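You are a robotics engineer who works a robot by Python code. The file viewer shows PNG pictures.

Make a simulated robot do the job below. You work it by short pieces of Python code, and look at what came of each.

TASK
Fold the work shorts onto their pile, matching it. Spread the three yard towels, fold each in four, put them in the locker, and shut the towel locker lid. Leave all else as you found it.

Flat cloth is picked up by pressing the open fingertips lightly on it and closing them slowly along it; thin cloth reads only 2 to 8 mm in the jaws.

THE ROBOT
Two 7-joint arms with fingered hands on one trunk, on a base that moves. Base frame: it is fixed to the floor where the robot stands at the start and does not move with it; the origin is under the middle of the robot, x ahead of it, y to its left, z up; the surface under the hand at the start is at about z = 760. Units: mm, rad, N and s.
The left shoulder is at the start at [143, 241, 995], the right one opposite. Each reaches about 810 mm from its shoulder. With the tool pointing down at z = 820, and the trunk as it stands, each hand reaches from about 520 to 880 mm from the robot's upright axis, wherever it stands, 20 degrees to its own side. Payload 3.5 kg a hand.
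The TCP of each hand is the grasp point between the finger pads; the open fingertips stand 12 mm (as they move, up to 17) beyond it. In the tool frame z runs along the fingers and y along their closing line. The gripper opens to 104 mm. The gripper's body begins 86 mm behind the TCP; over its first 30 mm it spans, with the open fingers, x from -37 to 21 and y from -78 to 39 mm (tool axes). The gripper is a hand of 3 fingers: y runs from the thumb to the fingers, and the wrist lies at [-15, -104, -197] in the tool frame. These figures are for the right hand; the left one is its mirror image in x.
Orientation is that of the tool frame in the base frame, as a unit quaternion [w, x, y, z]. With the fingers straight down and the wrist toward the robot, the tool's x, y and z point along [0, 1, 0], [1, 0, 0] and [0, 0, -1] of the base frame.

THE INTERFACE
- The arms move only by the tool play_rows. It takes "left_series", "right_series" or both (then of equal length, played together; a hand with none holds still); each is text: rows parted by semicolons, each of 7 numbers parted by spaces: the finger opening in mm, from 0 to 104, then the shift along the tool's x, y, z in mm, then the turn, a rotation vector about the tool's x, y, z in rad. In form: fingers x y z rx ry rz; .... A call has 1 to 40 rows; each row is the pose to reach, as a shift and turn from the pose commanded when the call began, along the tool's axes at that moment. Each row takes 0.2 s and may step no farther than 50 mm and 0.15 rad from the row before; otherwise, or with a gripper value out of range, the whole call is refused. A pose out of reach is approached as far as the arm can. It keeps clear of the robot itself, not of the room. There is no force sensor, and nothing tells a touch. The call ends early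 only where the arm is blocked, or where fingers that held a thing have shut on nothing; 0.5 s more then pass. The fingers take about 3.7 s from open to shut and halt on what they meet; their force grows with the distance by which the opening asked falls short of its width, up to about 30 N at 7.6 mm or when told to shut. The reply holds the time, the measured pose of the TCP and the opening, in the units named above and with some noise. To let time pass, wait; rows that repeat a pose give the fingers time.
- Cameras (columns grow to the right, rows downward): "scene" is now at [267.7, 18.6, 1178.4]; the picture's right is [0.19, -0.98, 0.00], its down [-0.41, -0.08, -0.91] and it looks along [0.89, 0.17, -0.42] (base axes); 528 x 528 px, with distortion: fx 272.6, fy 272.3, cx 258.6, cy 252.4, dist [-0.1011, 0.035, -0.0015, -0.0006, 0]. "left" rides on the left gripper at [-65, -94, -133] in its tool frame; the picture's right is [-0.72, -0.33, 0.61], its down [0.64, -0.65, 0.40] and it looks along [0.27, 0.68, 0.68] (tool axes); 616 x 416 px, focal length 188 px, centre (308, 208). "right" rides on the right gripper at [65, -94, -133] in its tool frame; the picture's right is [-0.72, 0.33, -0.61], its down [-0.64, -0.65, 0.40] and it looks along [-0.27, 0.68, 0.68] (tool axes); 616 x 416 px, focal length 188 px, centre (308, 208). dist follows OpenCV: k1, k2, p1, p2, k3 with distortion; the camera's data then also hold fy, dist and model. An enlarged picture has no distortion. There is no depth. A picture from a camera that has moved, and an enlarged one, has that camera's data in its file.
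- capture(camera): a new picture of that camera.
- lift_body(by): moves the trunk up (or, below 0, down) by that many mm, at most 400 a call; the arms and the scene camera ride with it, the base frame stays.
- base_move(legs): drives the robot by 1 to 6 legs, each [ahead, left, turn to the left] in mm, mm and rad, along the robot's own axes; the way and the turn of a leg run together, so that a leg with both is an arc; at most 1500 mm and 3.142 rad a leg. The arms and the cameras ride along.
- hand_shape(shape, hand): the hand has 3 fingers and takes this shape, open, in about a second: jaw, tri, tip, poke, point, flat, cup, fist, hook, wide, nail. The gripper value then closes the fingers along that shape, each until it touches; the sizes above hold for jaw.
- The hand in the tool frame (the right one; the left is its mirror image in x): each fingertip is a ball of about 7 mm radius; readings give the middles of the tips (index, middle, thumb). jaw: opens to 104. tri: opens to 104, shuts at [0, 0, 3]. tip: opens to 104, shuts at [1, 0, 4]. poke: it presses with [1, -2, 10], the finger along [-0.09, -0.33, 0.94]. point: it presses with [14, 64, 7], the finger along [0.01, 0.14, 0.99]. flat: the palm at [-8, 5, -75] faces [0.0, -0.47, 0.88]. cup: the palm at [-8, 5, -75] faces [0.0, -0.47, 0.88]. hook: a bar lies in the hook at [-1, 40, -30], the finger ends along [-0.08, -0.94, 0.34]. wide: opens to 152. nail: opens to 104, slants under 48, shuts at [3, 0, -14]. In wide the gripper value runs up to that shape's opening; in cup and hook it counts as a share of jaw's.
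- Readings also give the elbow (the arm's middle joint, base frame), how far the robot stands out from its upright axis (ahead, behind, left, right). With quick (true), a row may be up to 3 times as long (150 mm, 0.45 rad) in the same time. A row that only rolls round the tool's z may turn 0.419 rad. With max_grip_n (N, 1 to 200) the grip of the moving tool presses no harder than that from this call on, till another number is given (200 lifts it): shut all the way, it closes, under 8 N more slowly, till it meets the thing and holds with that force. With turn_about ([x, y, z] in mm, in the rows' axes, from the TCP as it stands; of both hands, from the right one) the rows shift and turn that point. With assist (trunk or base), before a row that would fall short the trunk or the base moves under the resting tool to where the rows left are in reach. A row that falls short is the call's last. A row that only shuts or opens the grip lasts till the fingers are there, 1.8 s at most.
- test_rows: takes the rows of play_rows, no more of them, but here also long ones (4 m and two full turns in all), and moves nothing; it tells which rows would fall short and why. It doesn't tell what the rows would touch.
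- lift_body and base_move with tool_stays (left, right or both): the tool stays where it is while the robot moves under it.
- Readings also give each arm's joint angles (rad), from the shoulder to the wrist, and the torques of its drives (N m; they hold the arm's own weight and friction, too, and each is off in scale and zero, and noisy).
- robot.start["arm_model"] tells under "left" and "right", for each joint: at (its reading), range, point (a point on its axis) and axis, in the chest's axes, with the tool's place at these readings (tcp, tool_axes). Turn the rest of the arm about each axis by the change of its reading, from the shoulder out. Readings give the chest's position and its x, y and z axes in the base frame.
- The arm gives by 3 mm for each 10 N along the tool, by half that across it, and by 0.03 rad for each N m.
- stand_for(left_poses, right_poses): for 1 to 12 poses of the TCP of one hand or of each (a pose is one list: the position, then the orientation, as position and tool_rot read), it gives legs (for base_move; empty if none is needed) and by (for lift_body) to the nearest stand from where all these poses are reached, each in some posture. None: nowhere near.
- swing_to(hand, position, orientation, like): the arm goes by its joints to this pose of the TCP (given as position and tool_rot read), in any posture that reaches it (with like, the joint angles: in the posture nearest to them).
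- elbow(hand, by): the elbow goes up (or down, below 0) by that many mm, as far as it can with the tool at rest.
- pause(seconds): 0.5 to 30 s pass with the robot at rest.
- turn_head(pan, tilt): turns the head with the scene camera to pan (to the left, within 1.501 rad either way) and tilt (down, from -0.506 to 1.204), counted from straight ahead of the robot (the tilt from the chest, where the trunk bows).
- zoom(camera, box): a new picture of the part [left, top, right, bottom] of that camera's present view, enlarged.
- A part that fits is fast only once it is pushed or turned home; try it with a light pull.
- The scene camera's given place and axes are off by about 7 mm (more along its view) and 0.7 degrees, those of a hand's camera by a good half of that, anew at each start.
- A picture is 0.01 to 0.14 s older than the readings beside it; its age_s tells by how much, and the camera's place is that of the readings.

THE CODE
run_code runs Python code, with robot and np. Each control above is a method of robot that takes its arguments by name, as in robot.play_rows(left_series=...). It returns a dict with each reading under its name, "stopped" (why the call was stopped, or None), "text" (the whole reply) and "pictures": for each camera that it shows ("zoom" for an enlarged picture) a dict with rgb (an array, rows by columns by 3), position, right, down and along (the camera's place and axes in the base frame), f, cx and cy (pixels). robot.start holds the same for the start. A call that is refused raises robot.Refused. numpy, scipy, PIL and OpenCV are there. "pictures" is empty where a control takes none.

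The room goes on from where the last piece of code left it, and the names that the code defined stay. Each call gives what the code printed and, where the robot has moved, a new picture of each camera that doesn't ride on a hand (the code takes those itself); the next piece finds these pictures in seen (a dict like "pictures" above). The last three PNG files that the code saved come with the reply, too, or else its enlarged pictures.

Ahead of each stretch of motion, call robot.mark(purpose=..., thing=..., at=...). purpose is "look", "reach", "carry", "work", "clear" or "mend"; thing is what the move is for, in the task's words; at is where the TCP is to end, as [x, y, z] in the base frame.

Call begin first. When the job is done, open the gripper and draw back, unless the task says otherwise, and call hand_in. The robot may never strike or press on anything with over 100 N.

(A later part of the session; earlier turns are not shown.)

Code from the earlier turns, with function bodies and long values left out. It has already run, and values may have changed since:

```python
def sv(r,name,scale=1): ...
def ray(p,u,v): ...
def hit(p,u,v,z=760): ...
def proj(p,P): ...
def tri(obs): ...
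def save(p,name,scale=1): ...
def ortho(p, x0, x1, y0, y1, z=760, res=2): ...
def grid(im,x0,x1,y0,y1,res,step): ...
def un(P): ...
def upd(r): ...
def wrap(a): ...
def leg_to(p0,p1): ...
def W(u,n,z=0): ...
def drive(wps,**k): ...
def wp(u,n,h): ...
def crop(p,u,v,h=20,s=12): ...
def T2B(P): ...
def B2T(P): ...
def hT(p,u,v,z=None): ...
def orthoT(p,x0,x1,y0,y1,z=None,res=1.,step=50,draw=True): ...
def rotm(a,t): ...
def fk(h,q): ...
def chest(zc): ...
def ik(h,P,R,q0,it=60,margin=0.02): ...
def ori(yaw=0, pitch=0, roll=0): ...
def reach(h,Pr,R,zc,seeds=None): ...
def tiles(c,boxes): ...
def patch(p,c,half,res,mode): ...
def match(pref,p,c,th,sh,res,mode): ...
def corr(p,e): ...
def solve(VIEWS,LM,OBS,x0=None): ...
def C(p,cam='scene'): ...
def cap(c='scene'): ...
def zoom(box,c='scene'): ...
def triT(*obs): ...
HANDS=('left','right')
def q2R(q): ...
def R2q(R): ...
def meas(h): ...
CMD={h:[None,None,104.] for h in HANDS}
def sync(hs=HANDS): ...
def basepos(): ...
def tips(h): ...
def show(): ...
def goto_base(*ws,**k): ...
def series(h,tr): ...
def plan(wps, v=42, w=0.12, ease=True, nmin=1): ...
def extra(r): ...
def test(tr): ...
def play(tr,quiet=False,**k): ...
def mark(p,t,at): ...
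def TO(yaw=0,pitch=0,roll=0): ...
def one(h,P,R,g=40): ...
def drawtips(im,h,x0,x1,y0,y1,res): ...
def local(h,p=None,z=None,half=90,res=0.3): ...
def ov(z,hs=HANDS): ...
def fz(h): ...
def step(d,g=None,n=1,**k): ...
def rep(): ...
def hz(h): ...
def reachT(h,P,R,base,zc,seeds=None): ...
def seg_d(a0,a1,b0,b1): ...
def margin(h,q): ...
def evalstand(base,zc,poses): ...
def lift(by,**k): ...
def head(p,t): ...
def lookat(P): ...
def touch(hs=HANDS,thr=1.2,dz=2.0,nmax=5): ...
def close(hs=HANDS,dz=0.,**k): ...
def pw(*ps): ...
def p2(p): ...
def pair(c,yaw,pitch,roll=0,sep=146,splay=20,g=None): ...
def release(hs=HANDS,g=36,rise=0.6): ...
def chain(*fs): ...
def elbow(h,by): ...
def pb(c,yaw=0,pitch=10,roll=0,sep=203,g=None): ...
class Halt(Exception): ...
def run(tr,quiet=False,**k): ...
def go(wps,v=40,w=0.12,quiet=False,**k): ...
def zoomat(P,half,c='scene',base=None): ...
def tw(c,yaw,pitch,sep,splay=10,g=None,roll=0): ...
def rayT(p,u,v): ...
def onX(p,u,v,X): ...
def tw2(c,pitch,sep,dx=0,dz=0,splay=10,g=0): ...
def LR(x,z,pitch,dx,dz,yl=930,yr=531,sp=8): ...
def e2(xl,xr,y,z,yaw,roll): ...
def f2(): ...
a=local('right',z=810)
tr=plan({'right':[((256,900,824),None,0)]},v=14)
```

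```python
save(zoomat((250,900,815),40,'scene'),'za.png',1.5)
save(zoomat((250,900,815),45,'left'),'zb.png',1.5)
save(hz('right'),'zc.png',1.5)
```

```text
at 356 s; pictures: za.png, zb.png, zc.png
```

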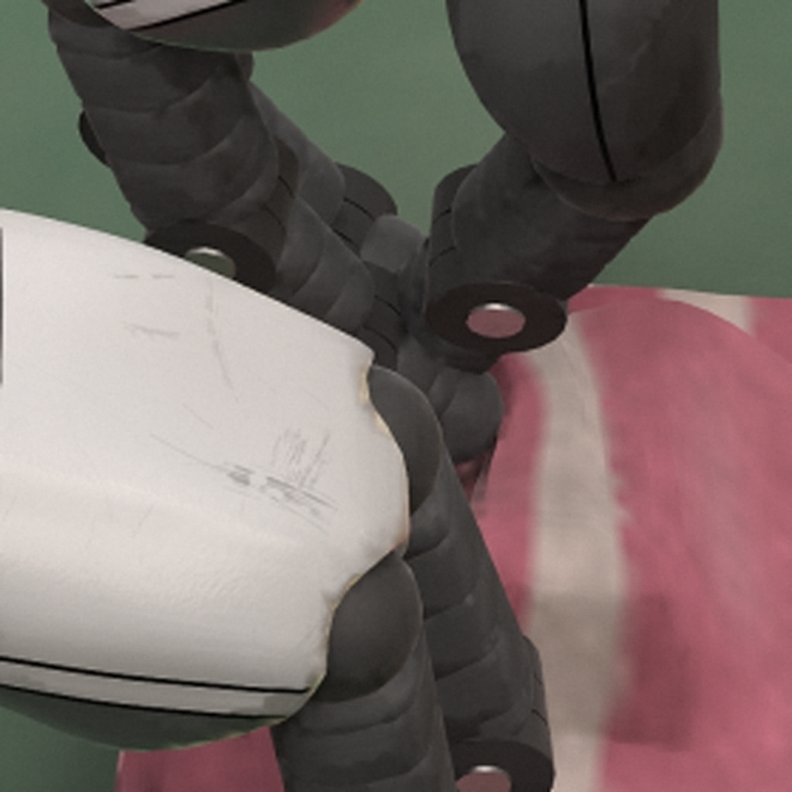

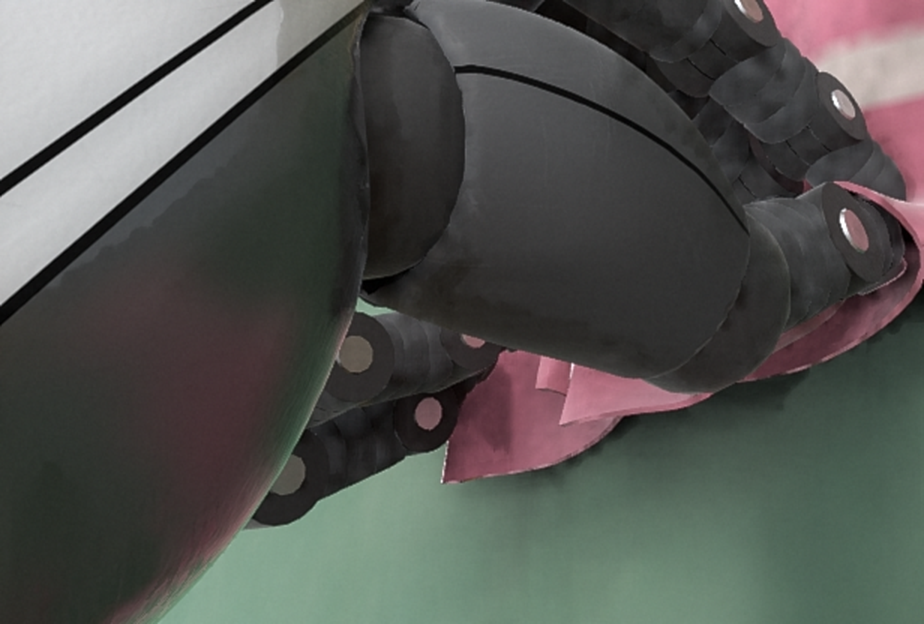

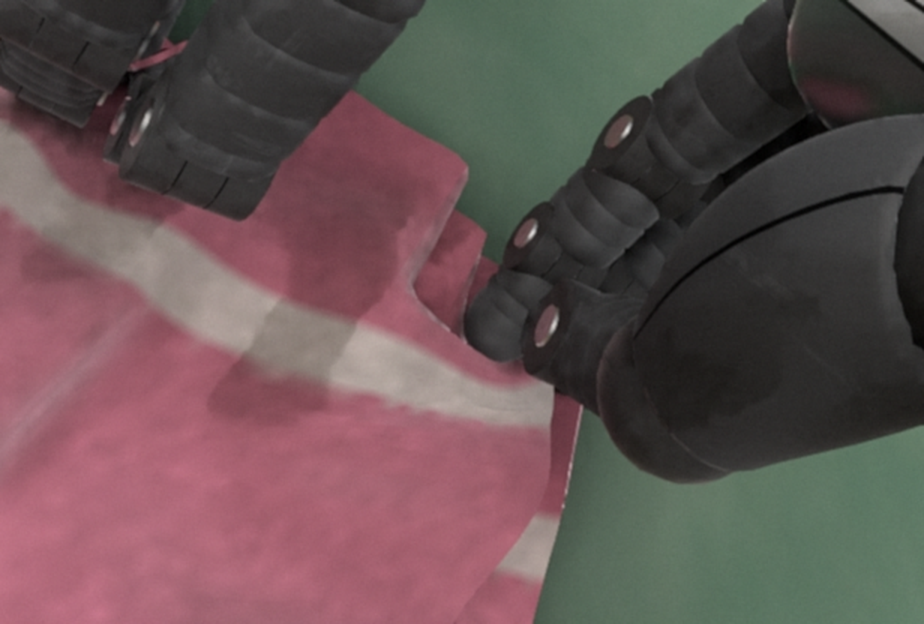

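```python
mark('mend','pink yard towel',(250,885,836))
go({'right':[((256,900,828),None,12),((255,895,834),None,22),((250,886,838),TO(82,4,0),30)]},v=6,quiet=True); rep()
a=local('right',z=808); save(a,'loc.png')
save(zoomat((255,915,812),45,'right'),'za.png',1.5)
save(zoomat((250,915,810),45,'left'),'zb.png',1.5)
```

```text
l cmd 809.5 z 812.4 err [1.  0.  2.9] g 0.3 tq [ 8.6  0.  -0.1] | r cmd 838.0 z 838.3 err [0.4 0.1 0.3] g 28.5 tq [13.6  1.9  0.4]
at 358 s; pictures: scene, loc.png, za.png, zb.png
```

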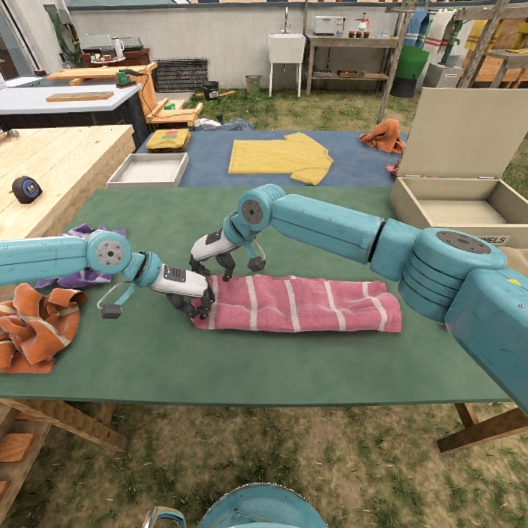

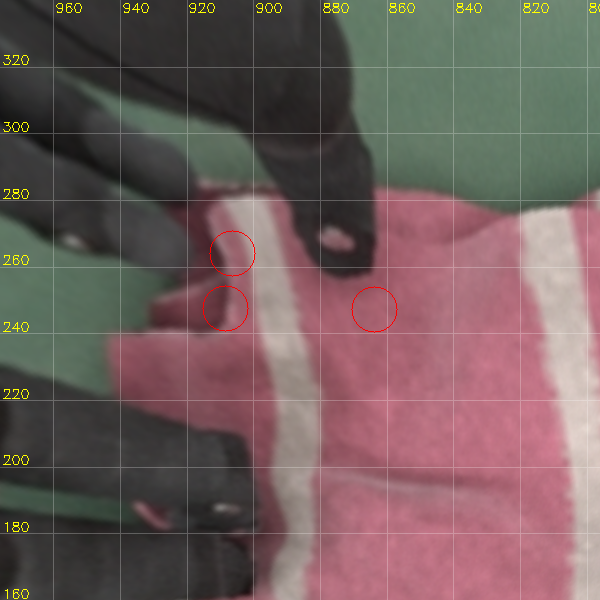

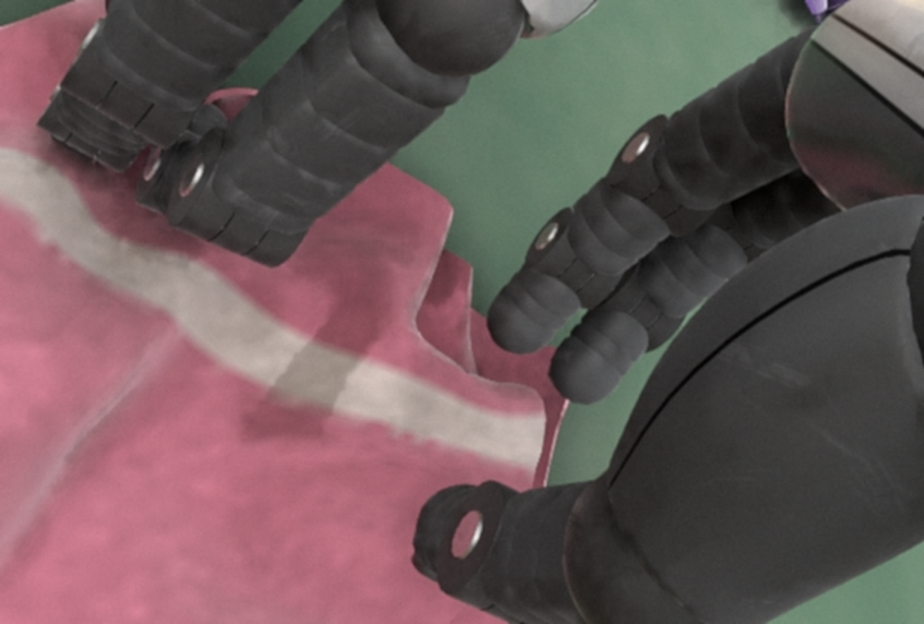

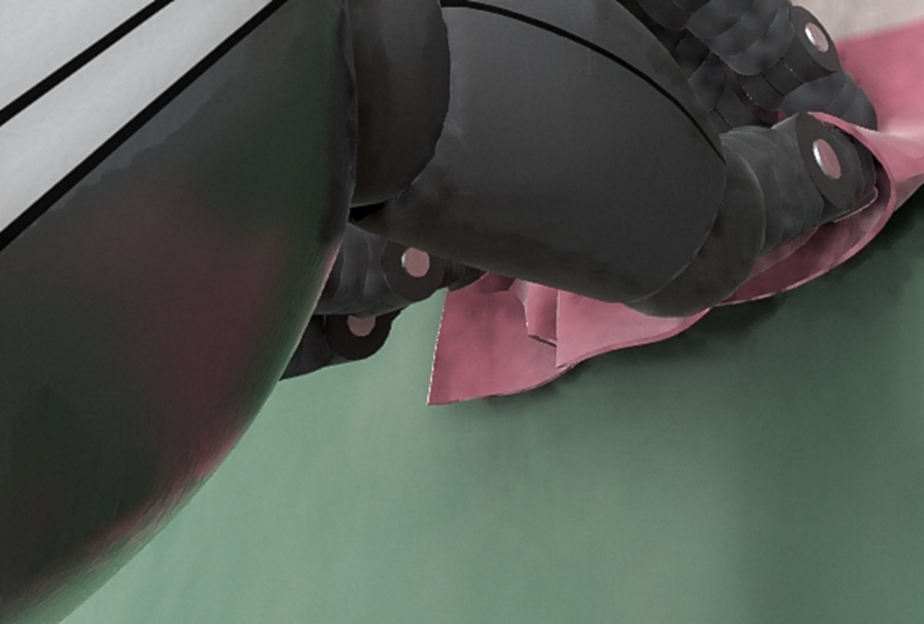

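```python
mark('reach','pink yard towel',(257,885,810))
go({'right':[((257,885,824),TO(84,0,0),34),((257,885,810),TO(84,0,0),34)]},v=14,quiet=True); rep(); print(tips('right').round(1))
close(('right',),quiet=True); rep(); print(tips('right').round(1))
save(hz('right'),'za.png',1.5)
p=cap('scene'); save(orthoT(p,0,400,440,1020,z=808,res=0.6),'o.png')
```

```text
l cmd 809.5 z 812.5 err [0.7 0.  3. ] g 0.3 tq [ 8.2  0.1 -0. ] | r cmd 810.0 z 813.2 err [0.4 1.  3.2] g 33.0 tq [10.3  2.2  0.3]
[[254.4 910.6 808.6]
 [270.9 908.4 809.3]
 [254.9 861.1 810.1]]
l cmd 809.5 z 812.4 err [ 0.9 -0.   2.9] g 0.3 tq [ 8.4  0.2 -0.2] | r cmd 810.0 z 812.3 err [-0.   0.5  2.3] g 4.5 tq [12.1  1.7  0.2]
[[250.8 894.7 808. ]
 [268.9 891.7 810.1]
 [256.8 883.2 812.9]]
at 361 s; pictures: scene, za.png, o.png
```

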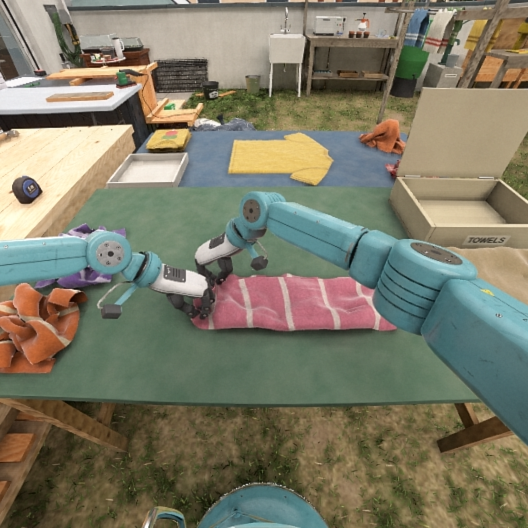

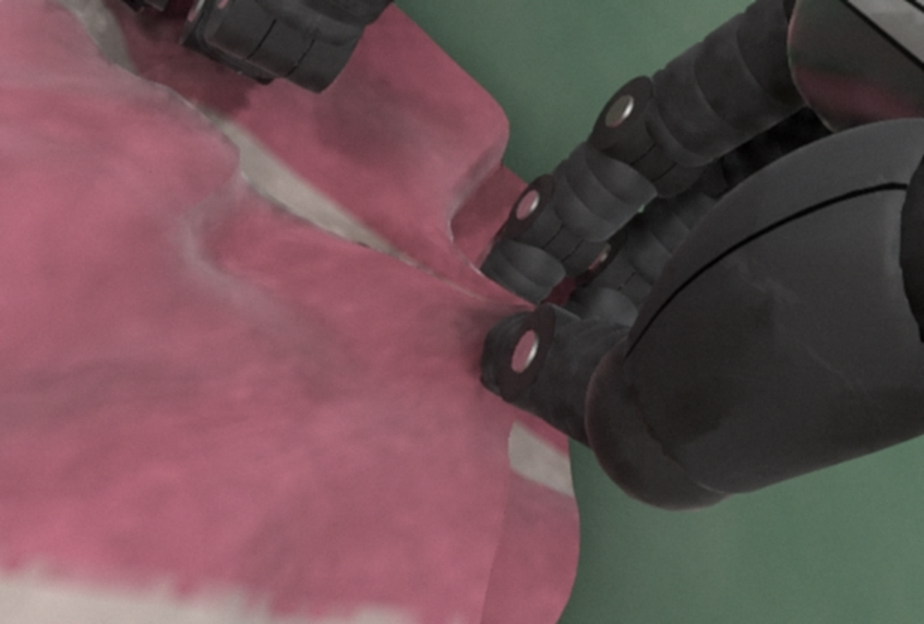

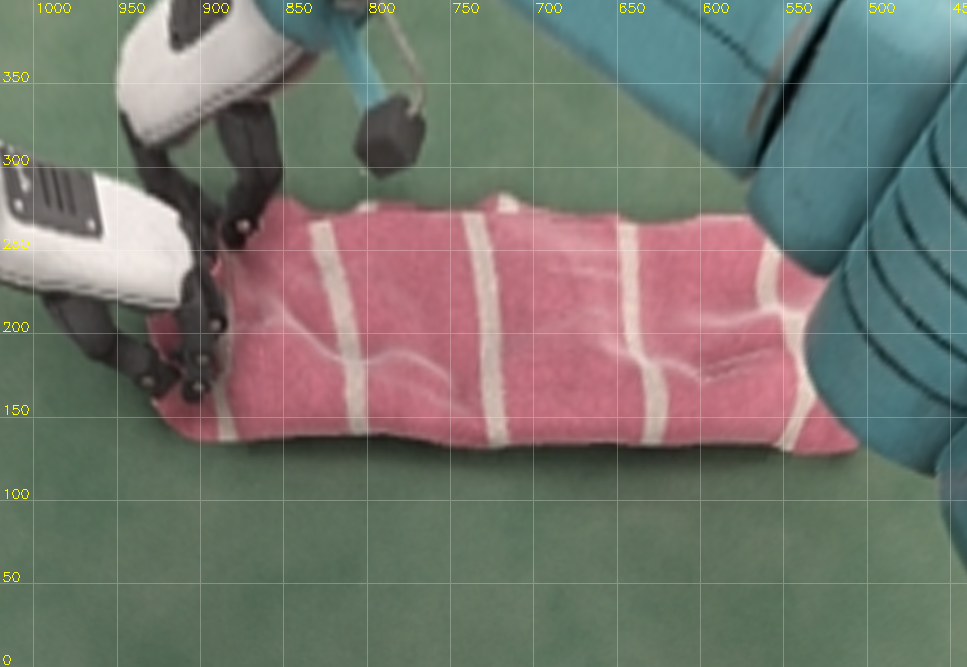

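```python
CMD['left'][0]=np.array([170.8,916.6,812]); CMD['right'][0]=np.array([257,885.5,812])
mark('work','pink yard towel: second fold',(210,770,995))
L=[((170,903,862),TO(-78,0,-4),0),((168,848,952),TO(-76,0,0),0),((166,775,1012),TO(-75,0,5),0)]
R=[((257,873,854),TO(82,0,0),0),((255,826,928),TO(78,0,2),0),((253,765,980),TO(76,0,6),0)]
go({'left':L,'right':R},v=32)
p=cap('scene'); save(p,'s.png',2)
save(hz('right'),'za.png',1.5); save(hz('left'),'zb.png',1.5)
```

```text
left [ 165.3  774.5 1009.2] err [-0.7 -0.5 -2.8] rot [-0.1  0.2 -0.2] grip 0.0 tipz [1003.8 1008.5 1009.1] elb [  44. 1118. 1241.] q [ 2.13  0.42 -1.81  1.74  1.91 -0.88 -0.06]
right [253.  764.7 978.2] err [-0.  -0.3 -1.8] rot [-0.1 -0.1  0.2] grip 4.2 tipz [975.1 976.5 978.6] elb [  56.  437. 1116.] q [ 1.63  0.44 -1.31  1.4   1.75 -1.08 -0.44]
base [-311.2  783.7    0. ] chest 1146.1 t 363.9
at 365 s; pictures: scene, s.png, za.png, zb.png
```

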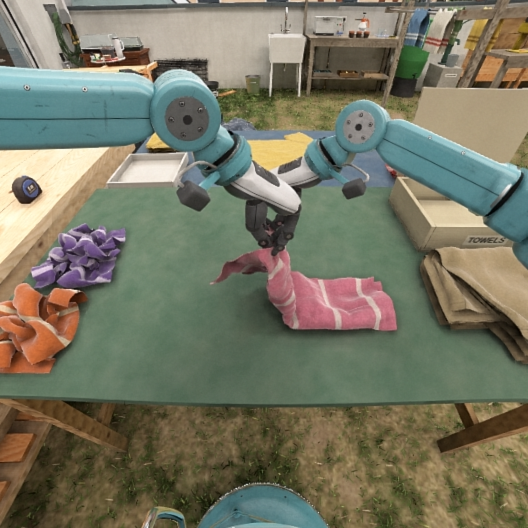

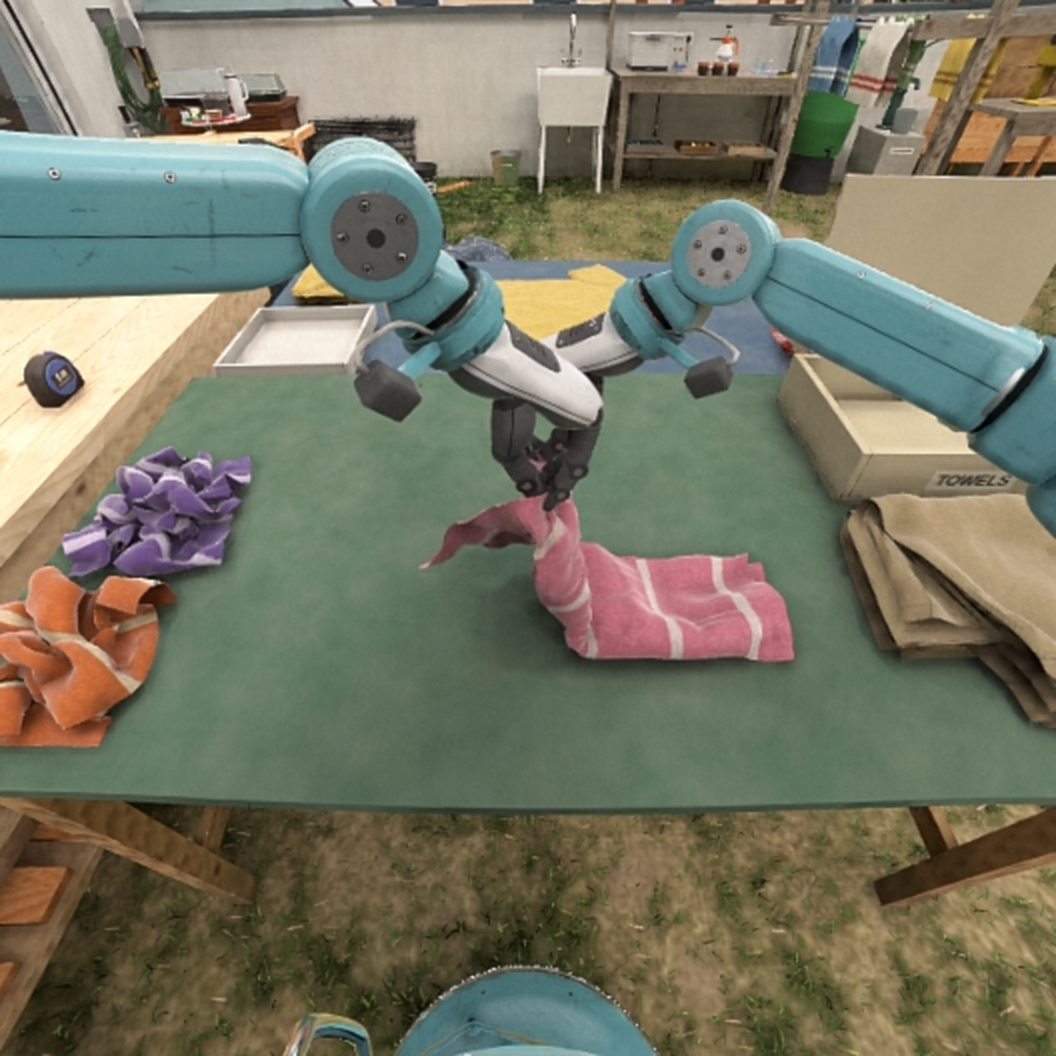

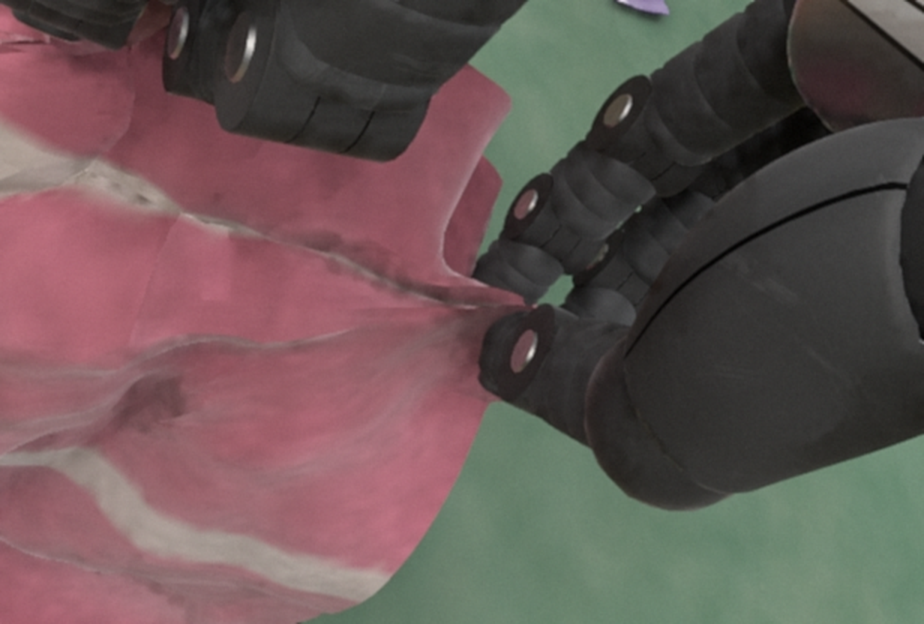

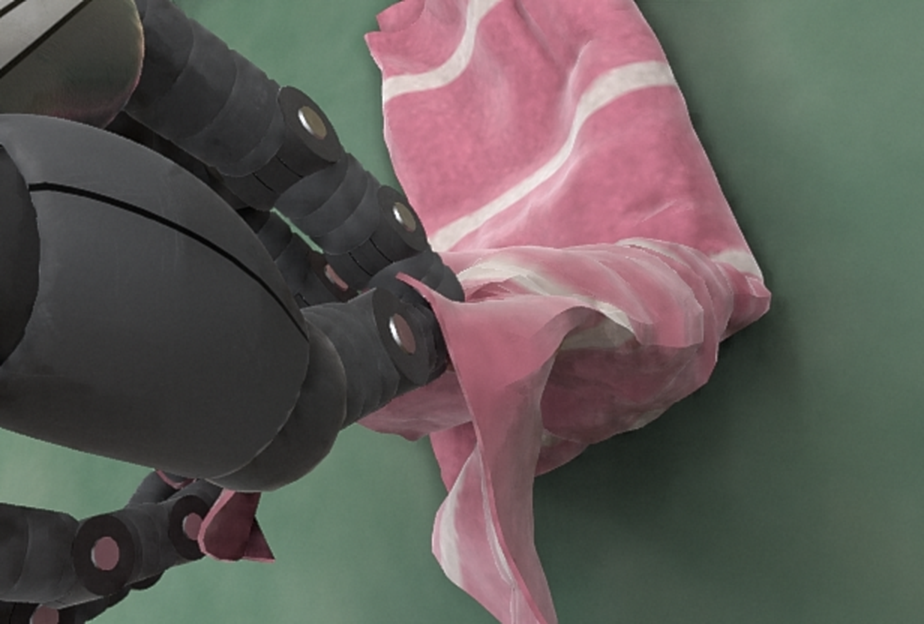

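```python
pl=cap('left'); pr=cap('right'); save(pl,'l.png',2); save(pr,'r.png',2)
save(zoom([195,215,335,345]),'z.png',2)
```

```text
at 368 s; pictures: l.png, r.png, z.png
```

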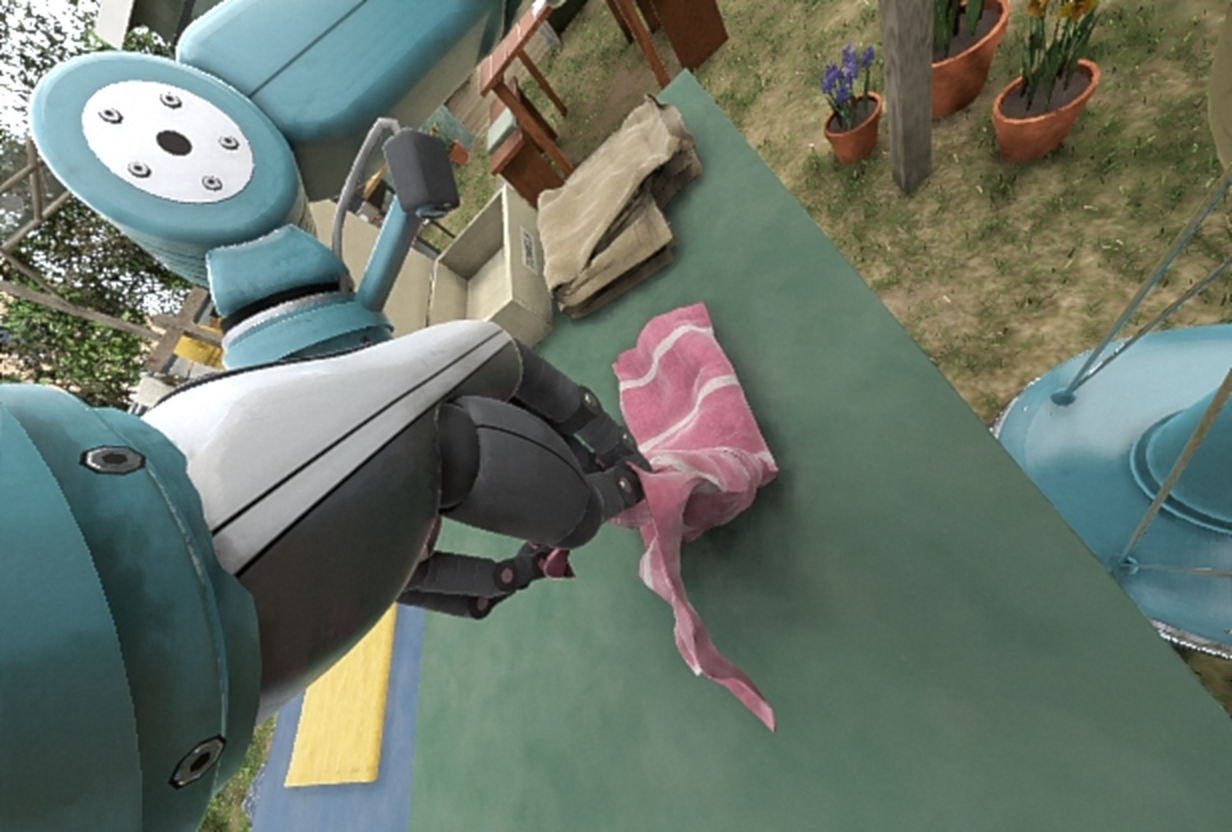

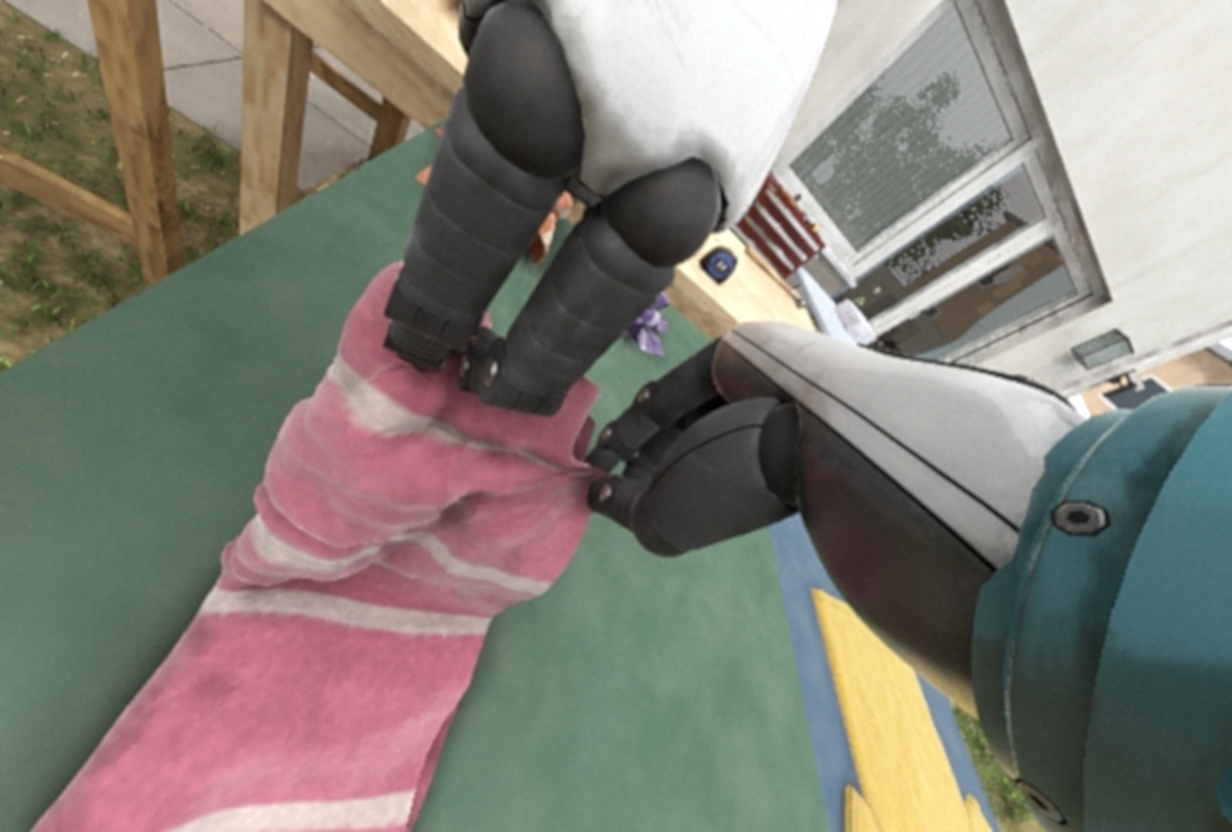

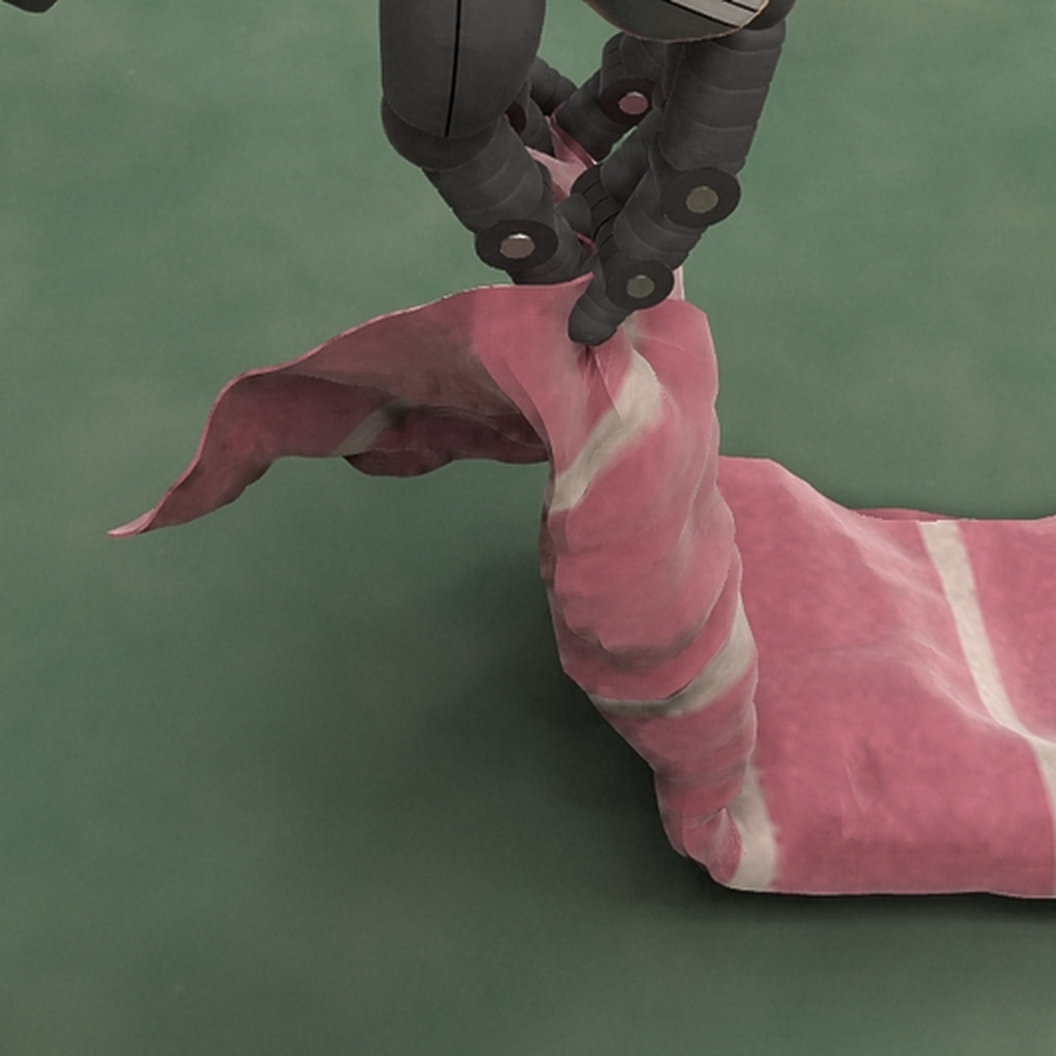

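```python
mark('work','pink yard towel: second fold',(203,535,825))
goto_base((-311,672,0))
for h in HANDS: CMD[h][2]=0
show()
L=[((168,622,992),TO(-80,0,10),0),((170,570,940),TO(-80,0,15),0)]
R=[((246,600,935),TO(70,0,12),0),((240,562,872),TO(68,0,18),0)]
go({'left':L,'right':R},v=28)
p=cap('scene'); save(p,'s.png',2)
pl=cap('left'); pr=cap('right'); save(pl,'l.png',2); 
save(zoomat((200,630,860),130),'z.png',2)
```

```text
[[   0.19 -111.69   -0.  ]]
[1592.7, 713.4, -2.017] want [1588.025  714.332   -2.012]
left [ 165.1  665.2 1008.9] err [0. 0. 0.] rot [0. 0. 0.] grip 0.0 tipz [1004.5 1006.4 1009.7] elb [  43. 1009. 1242.] q [ 2.13  0.41 -1.81  1.74  1.91 -0.88 -0.05]
right [252.7 655.2 977.8] err [0. 0. 0.] rot [0. 0. 0.] grip 4.2 tipz [974.7 976.  978.2] elb [  56.  328. 1116.] q [ 1.63  0.44 -1.31  1.4   1.75 -1.08 -0.44]
base [-312.2  676.6   -0.3] chest 1146.1 t 369.1
left [170.1 570.6 939.9] err [ 0.1  0.6 -0.1] rot [-0.2  0.1  0.1] grip 0.0 tipz [933.8 936.7 940.6] elb [  67.  878. 1211.] q [ 2.01 -0.02 -1.87  1.35  1.9  -0.95 -0.12]
right [240.1 561.7 872.1] err [ 0.1 -0.3  0.1] rot [-0.1  0.   0. ] grip 4.2 tipz [871.4 870.8 872. ] elb [ -13.  243. 1041.] q [ 1.27  0.76 -1.22  1.53  1.88 -0.82 -0.7 ]
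base [-312.2  676.2   -0.3] chest 1145.5 t 371.1
at 372 s; pictures: scene, s.png, l.png, z.png
```

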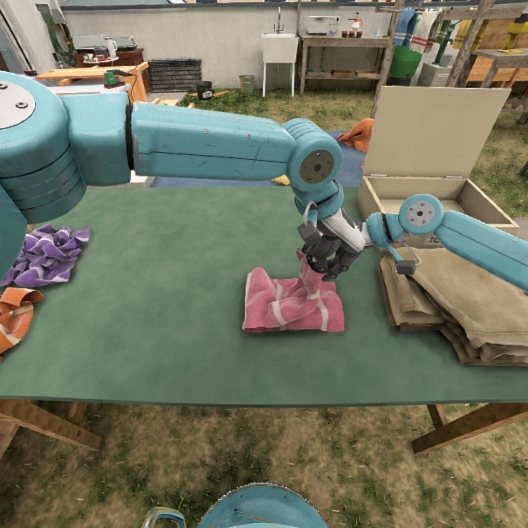

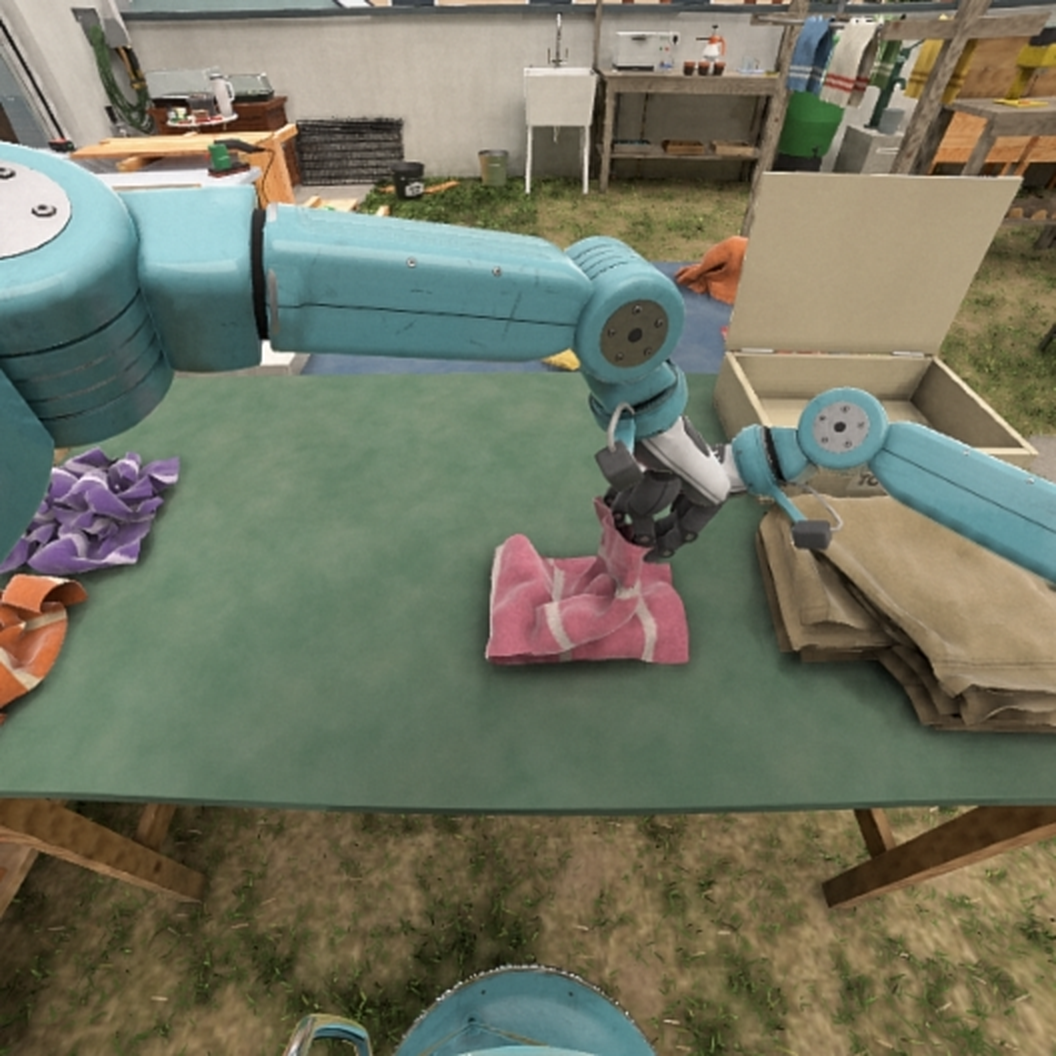

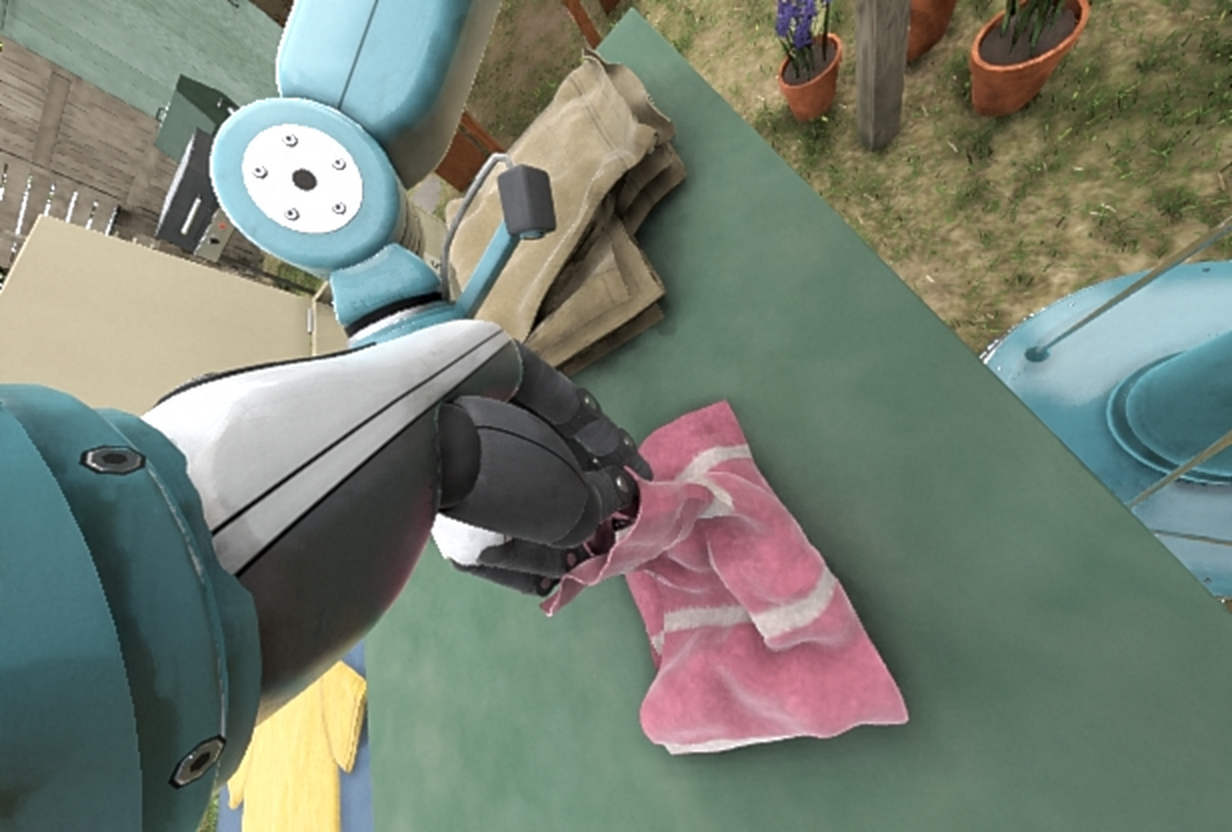

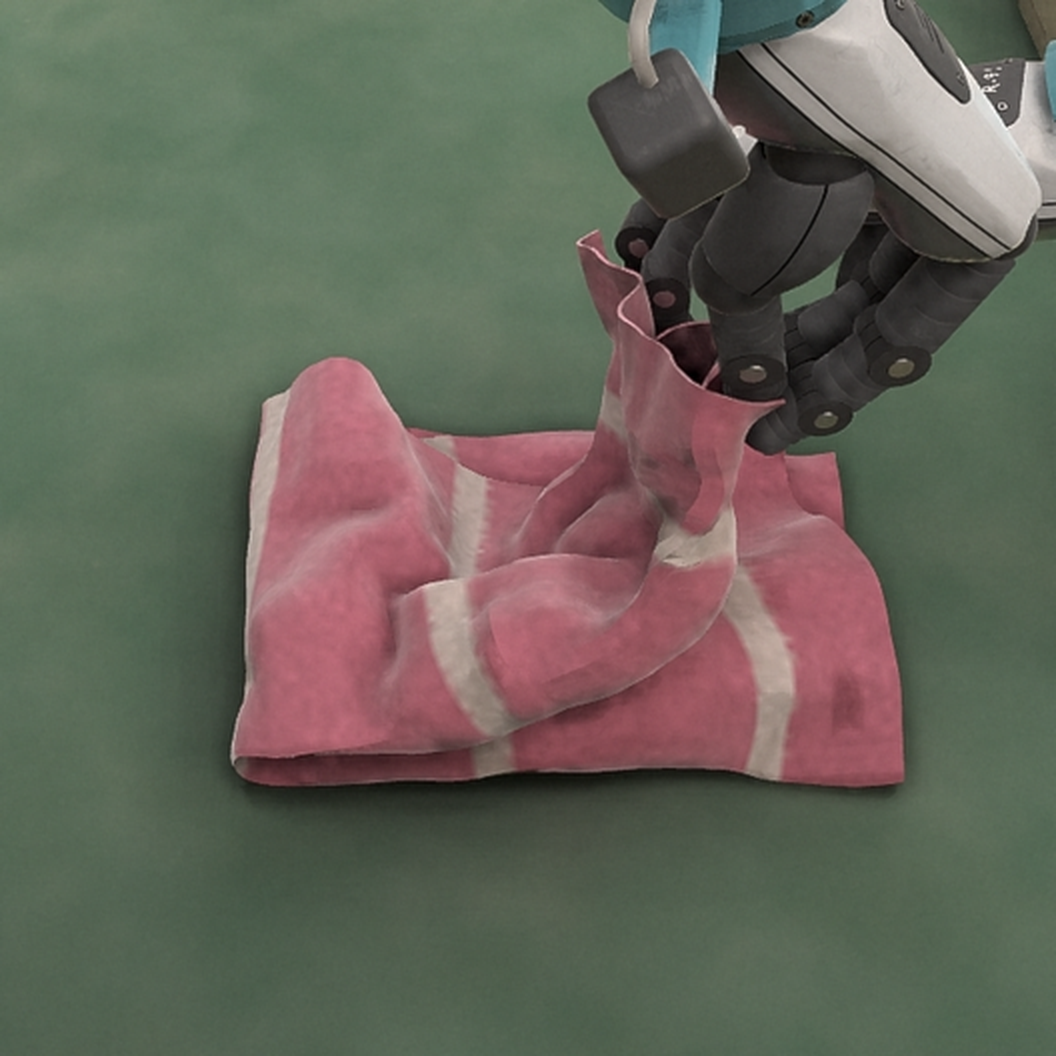

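```python
save(orthoT(p,60,340,440,800,z=806,res=0.4,step=20),'o.png')
```

```text
at 372 s; pictures: o.png
```

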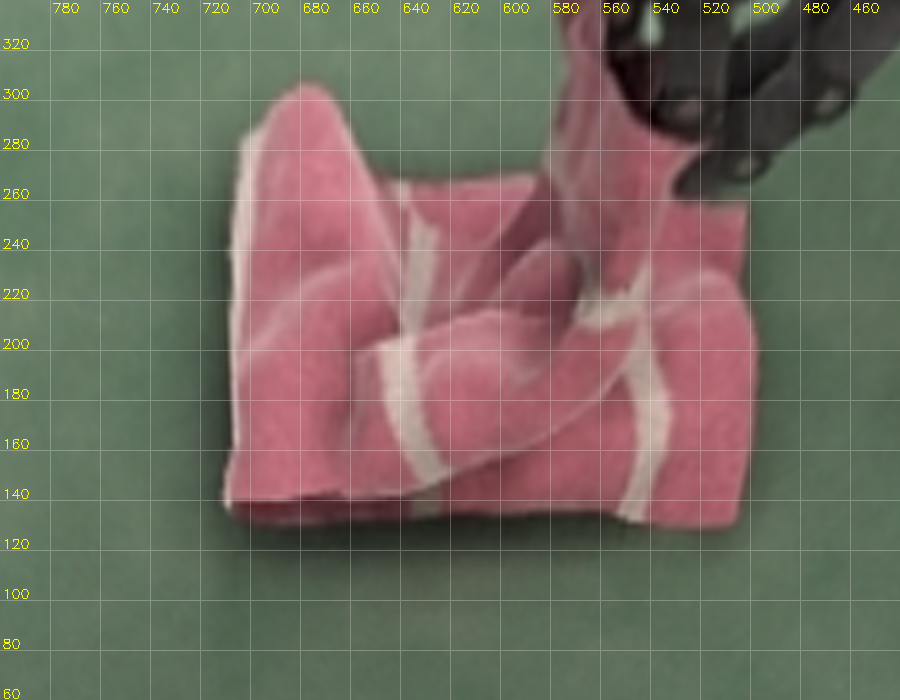

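```python
L=[((162,535,885),TO(-78,0,18),0),((155,513,830),TO(-75,0,20),0)]
R=[((243,549,846),TO(70,0,20),0),((246,541,824),TO(72,0,22),0)]
go({'left':L,'right':R},v=24)
p=cap('scene'); save(orthoT(p,60,340,440,800,z=812,res=0.4,step=20),'o.png')
pl=cap('left'); pr=cap('right'); save(pl,'l.png',2); 
save(zoomat((200,600,820),120),'z.png',2)
```

```text
left [154.7 513.  830.1] err [-0.3 -0.   0.1] rot [-0.1  0.2 -0. ] grip 0.0 tipz [823.4 827.1 830.5] elb [  52.  805. 1097.] q [ 1.6  -0.27 -1.71  1.05  1.4  -1.11  0.03]
right [245.8 541.1 824.3] err [-0.2  0.1  0.3] rot [ 0.1  0.1 -0.1] grip 4.2 tipz [824.3 823.6 824. ] elb [ -23.  253. 1009.] q [ 1.12  0.72 -1.12  1.33  2.05 -0.88 -1.08]
base [-312.2  676.2   -0.3] chest 1146.5 t 373.5
at 373 s; pictures: scene, o.png, l.png, z.png
```

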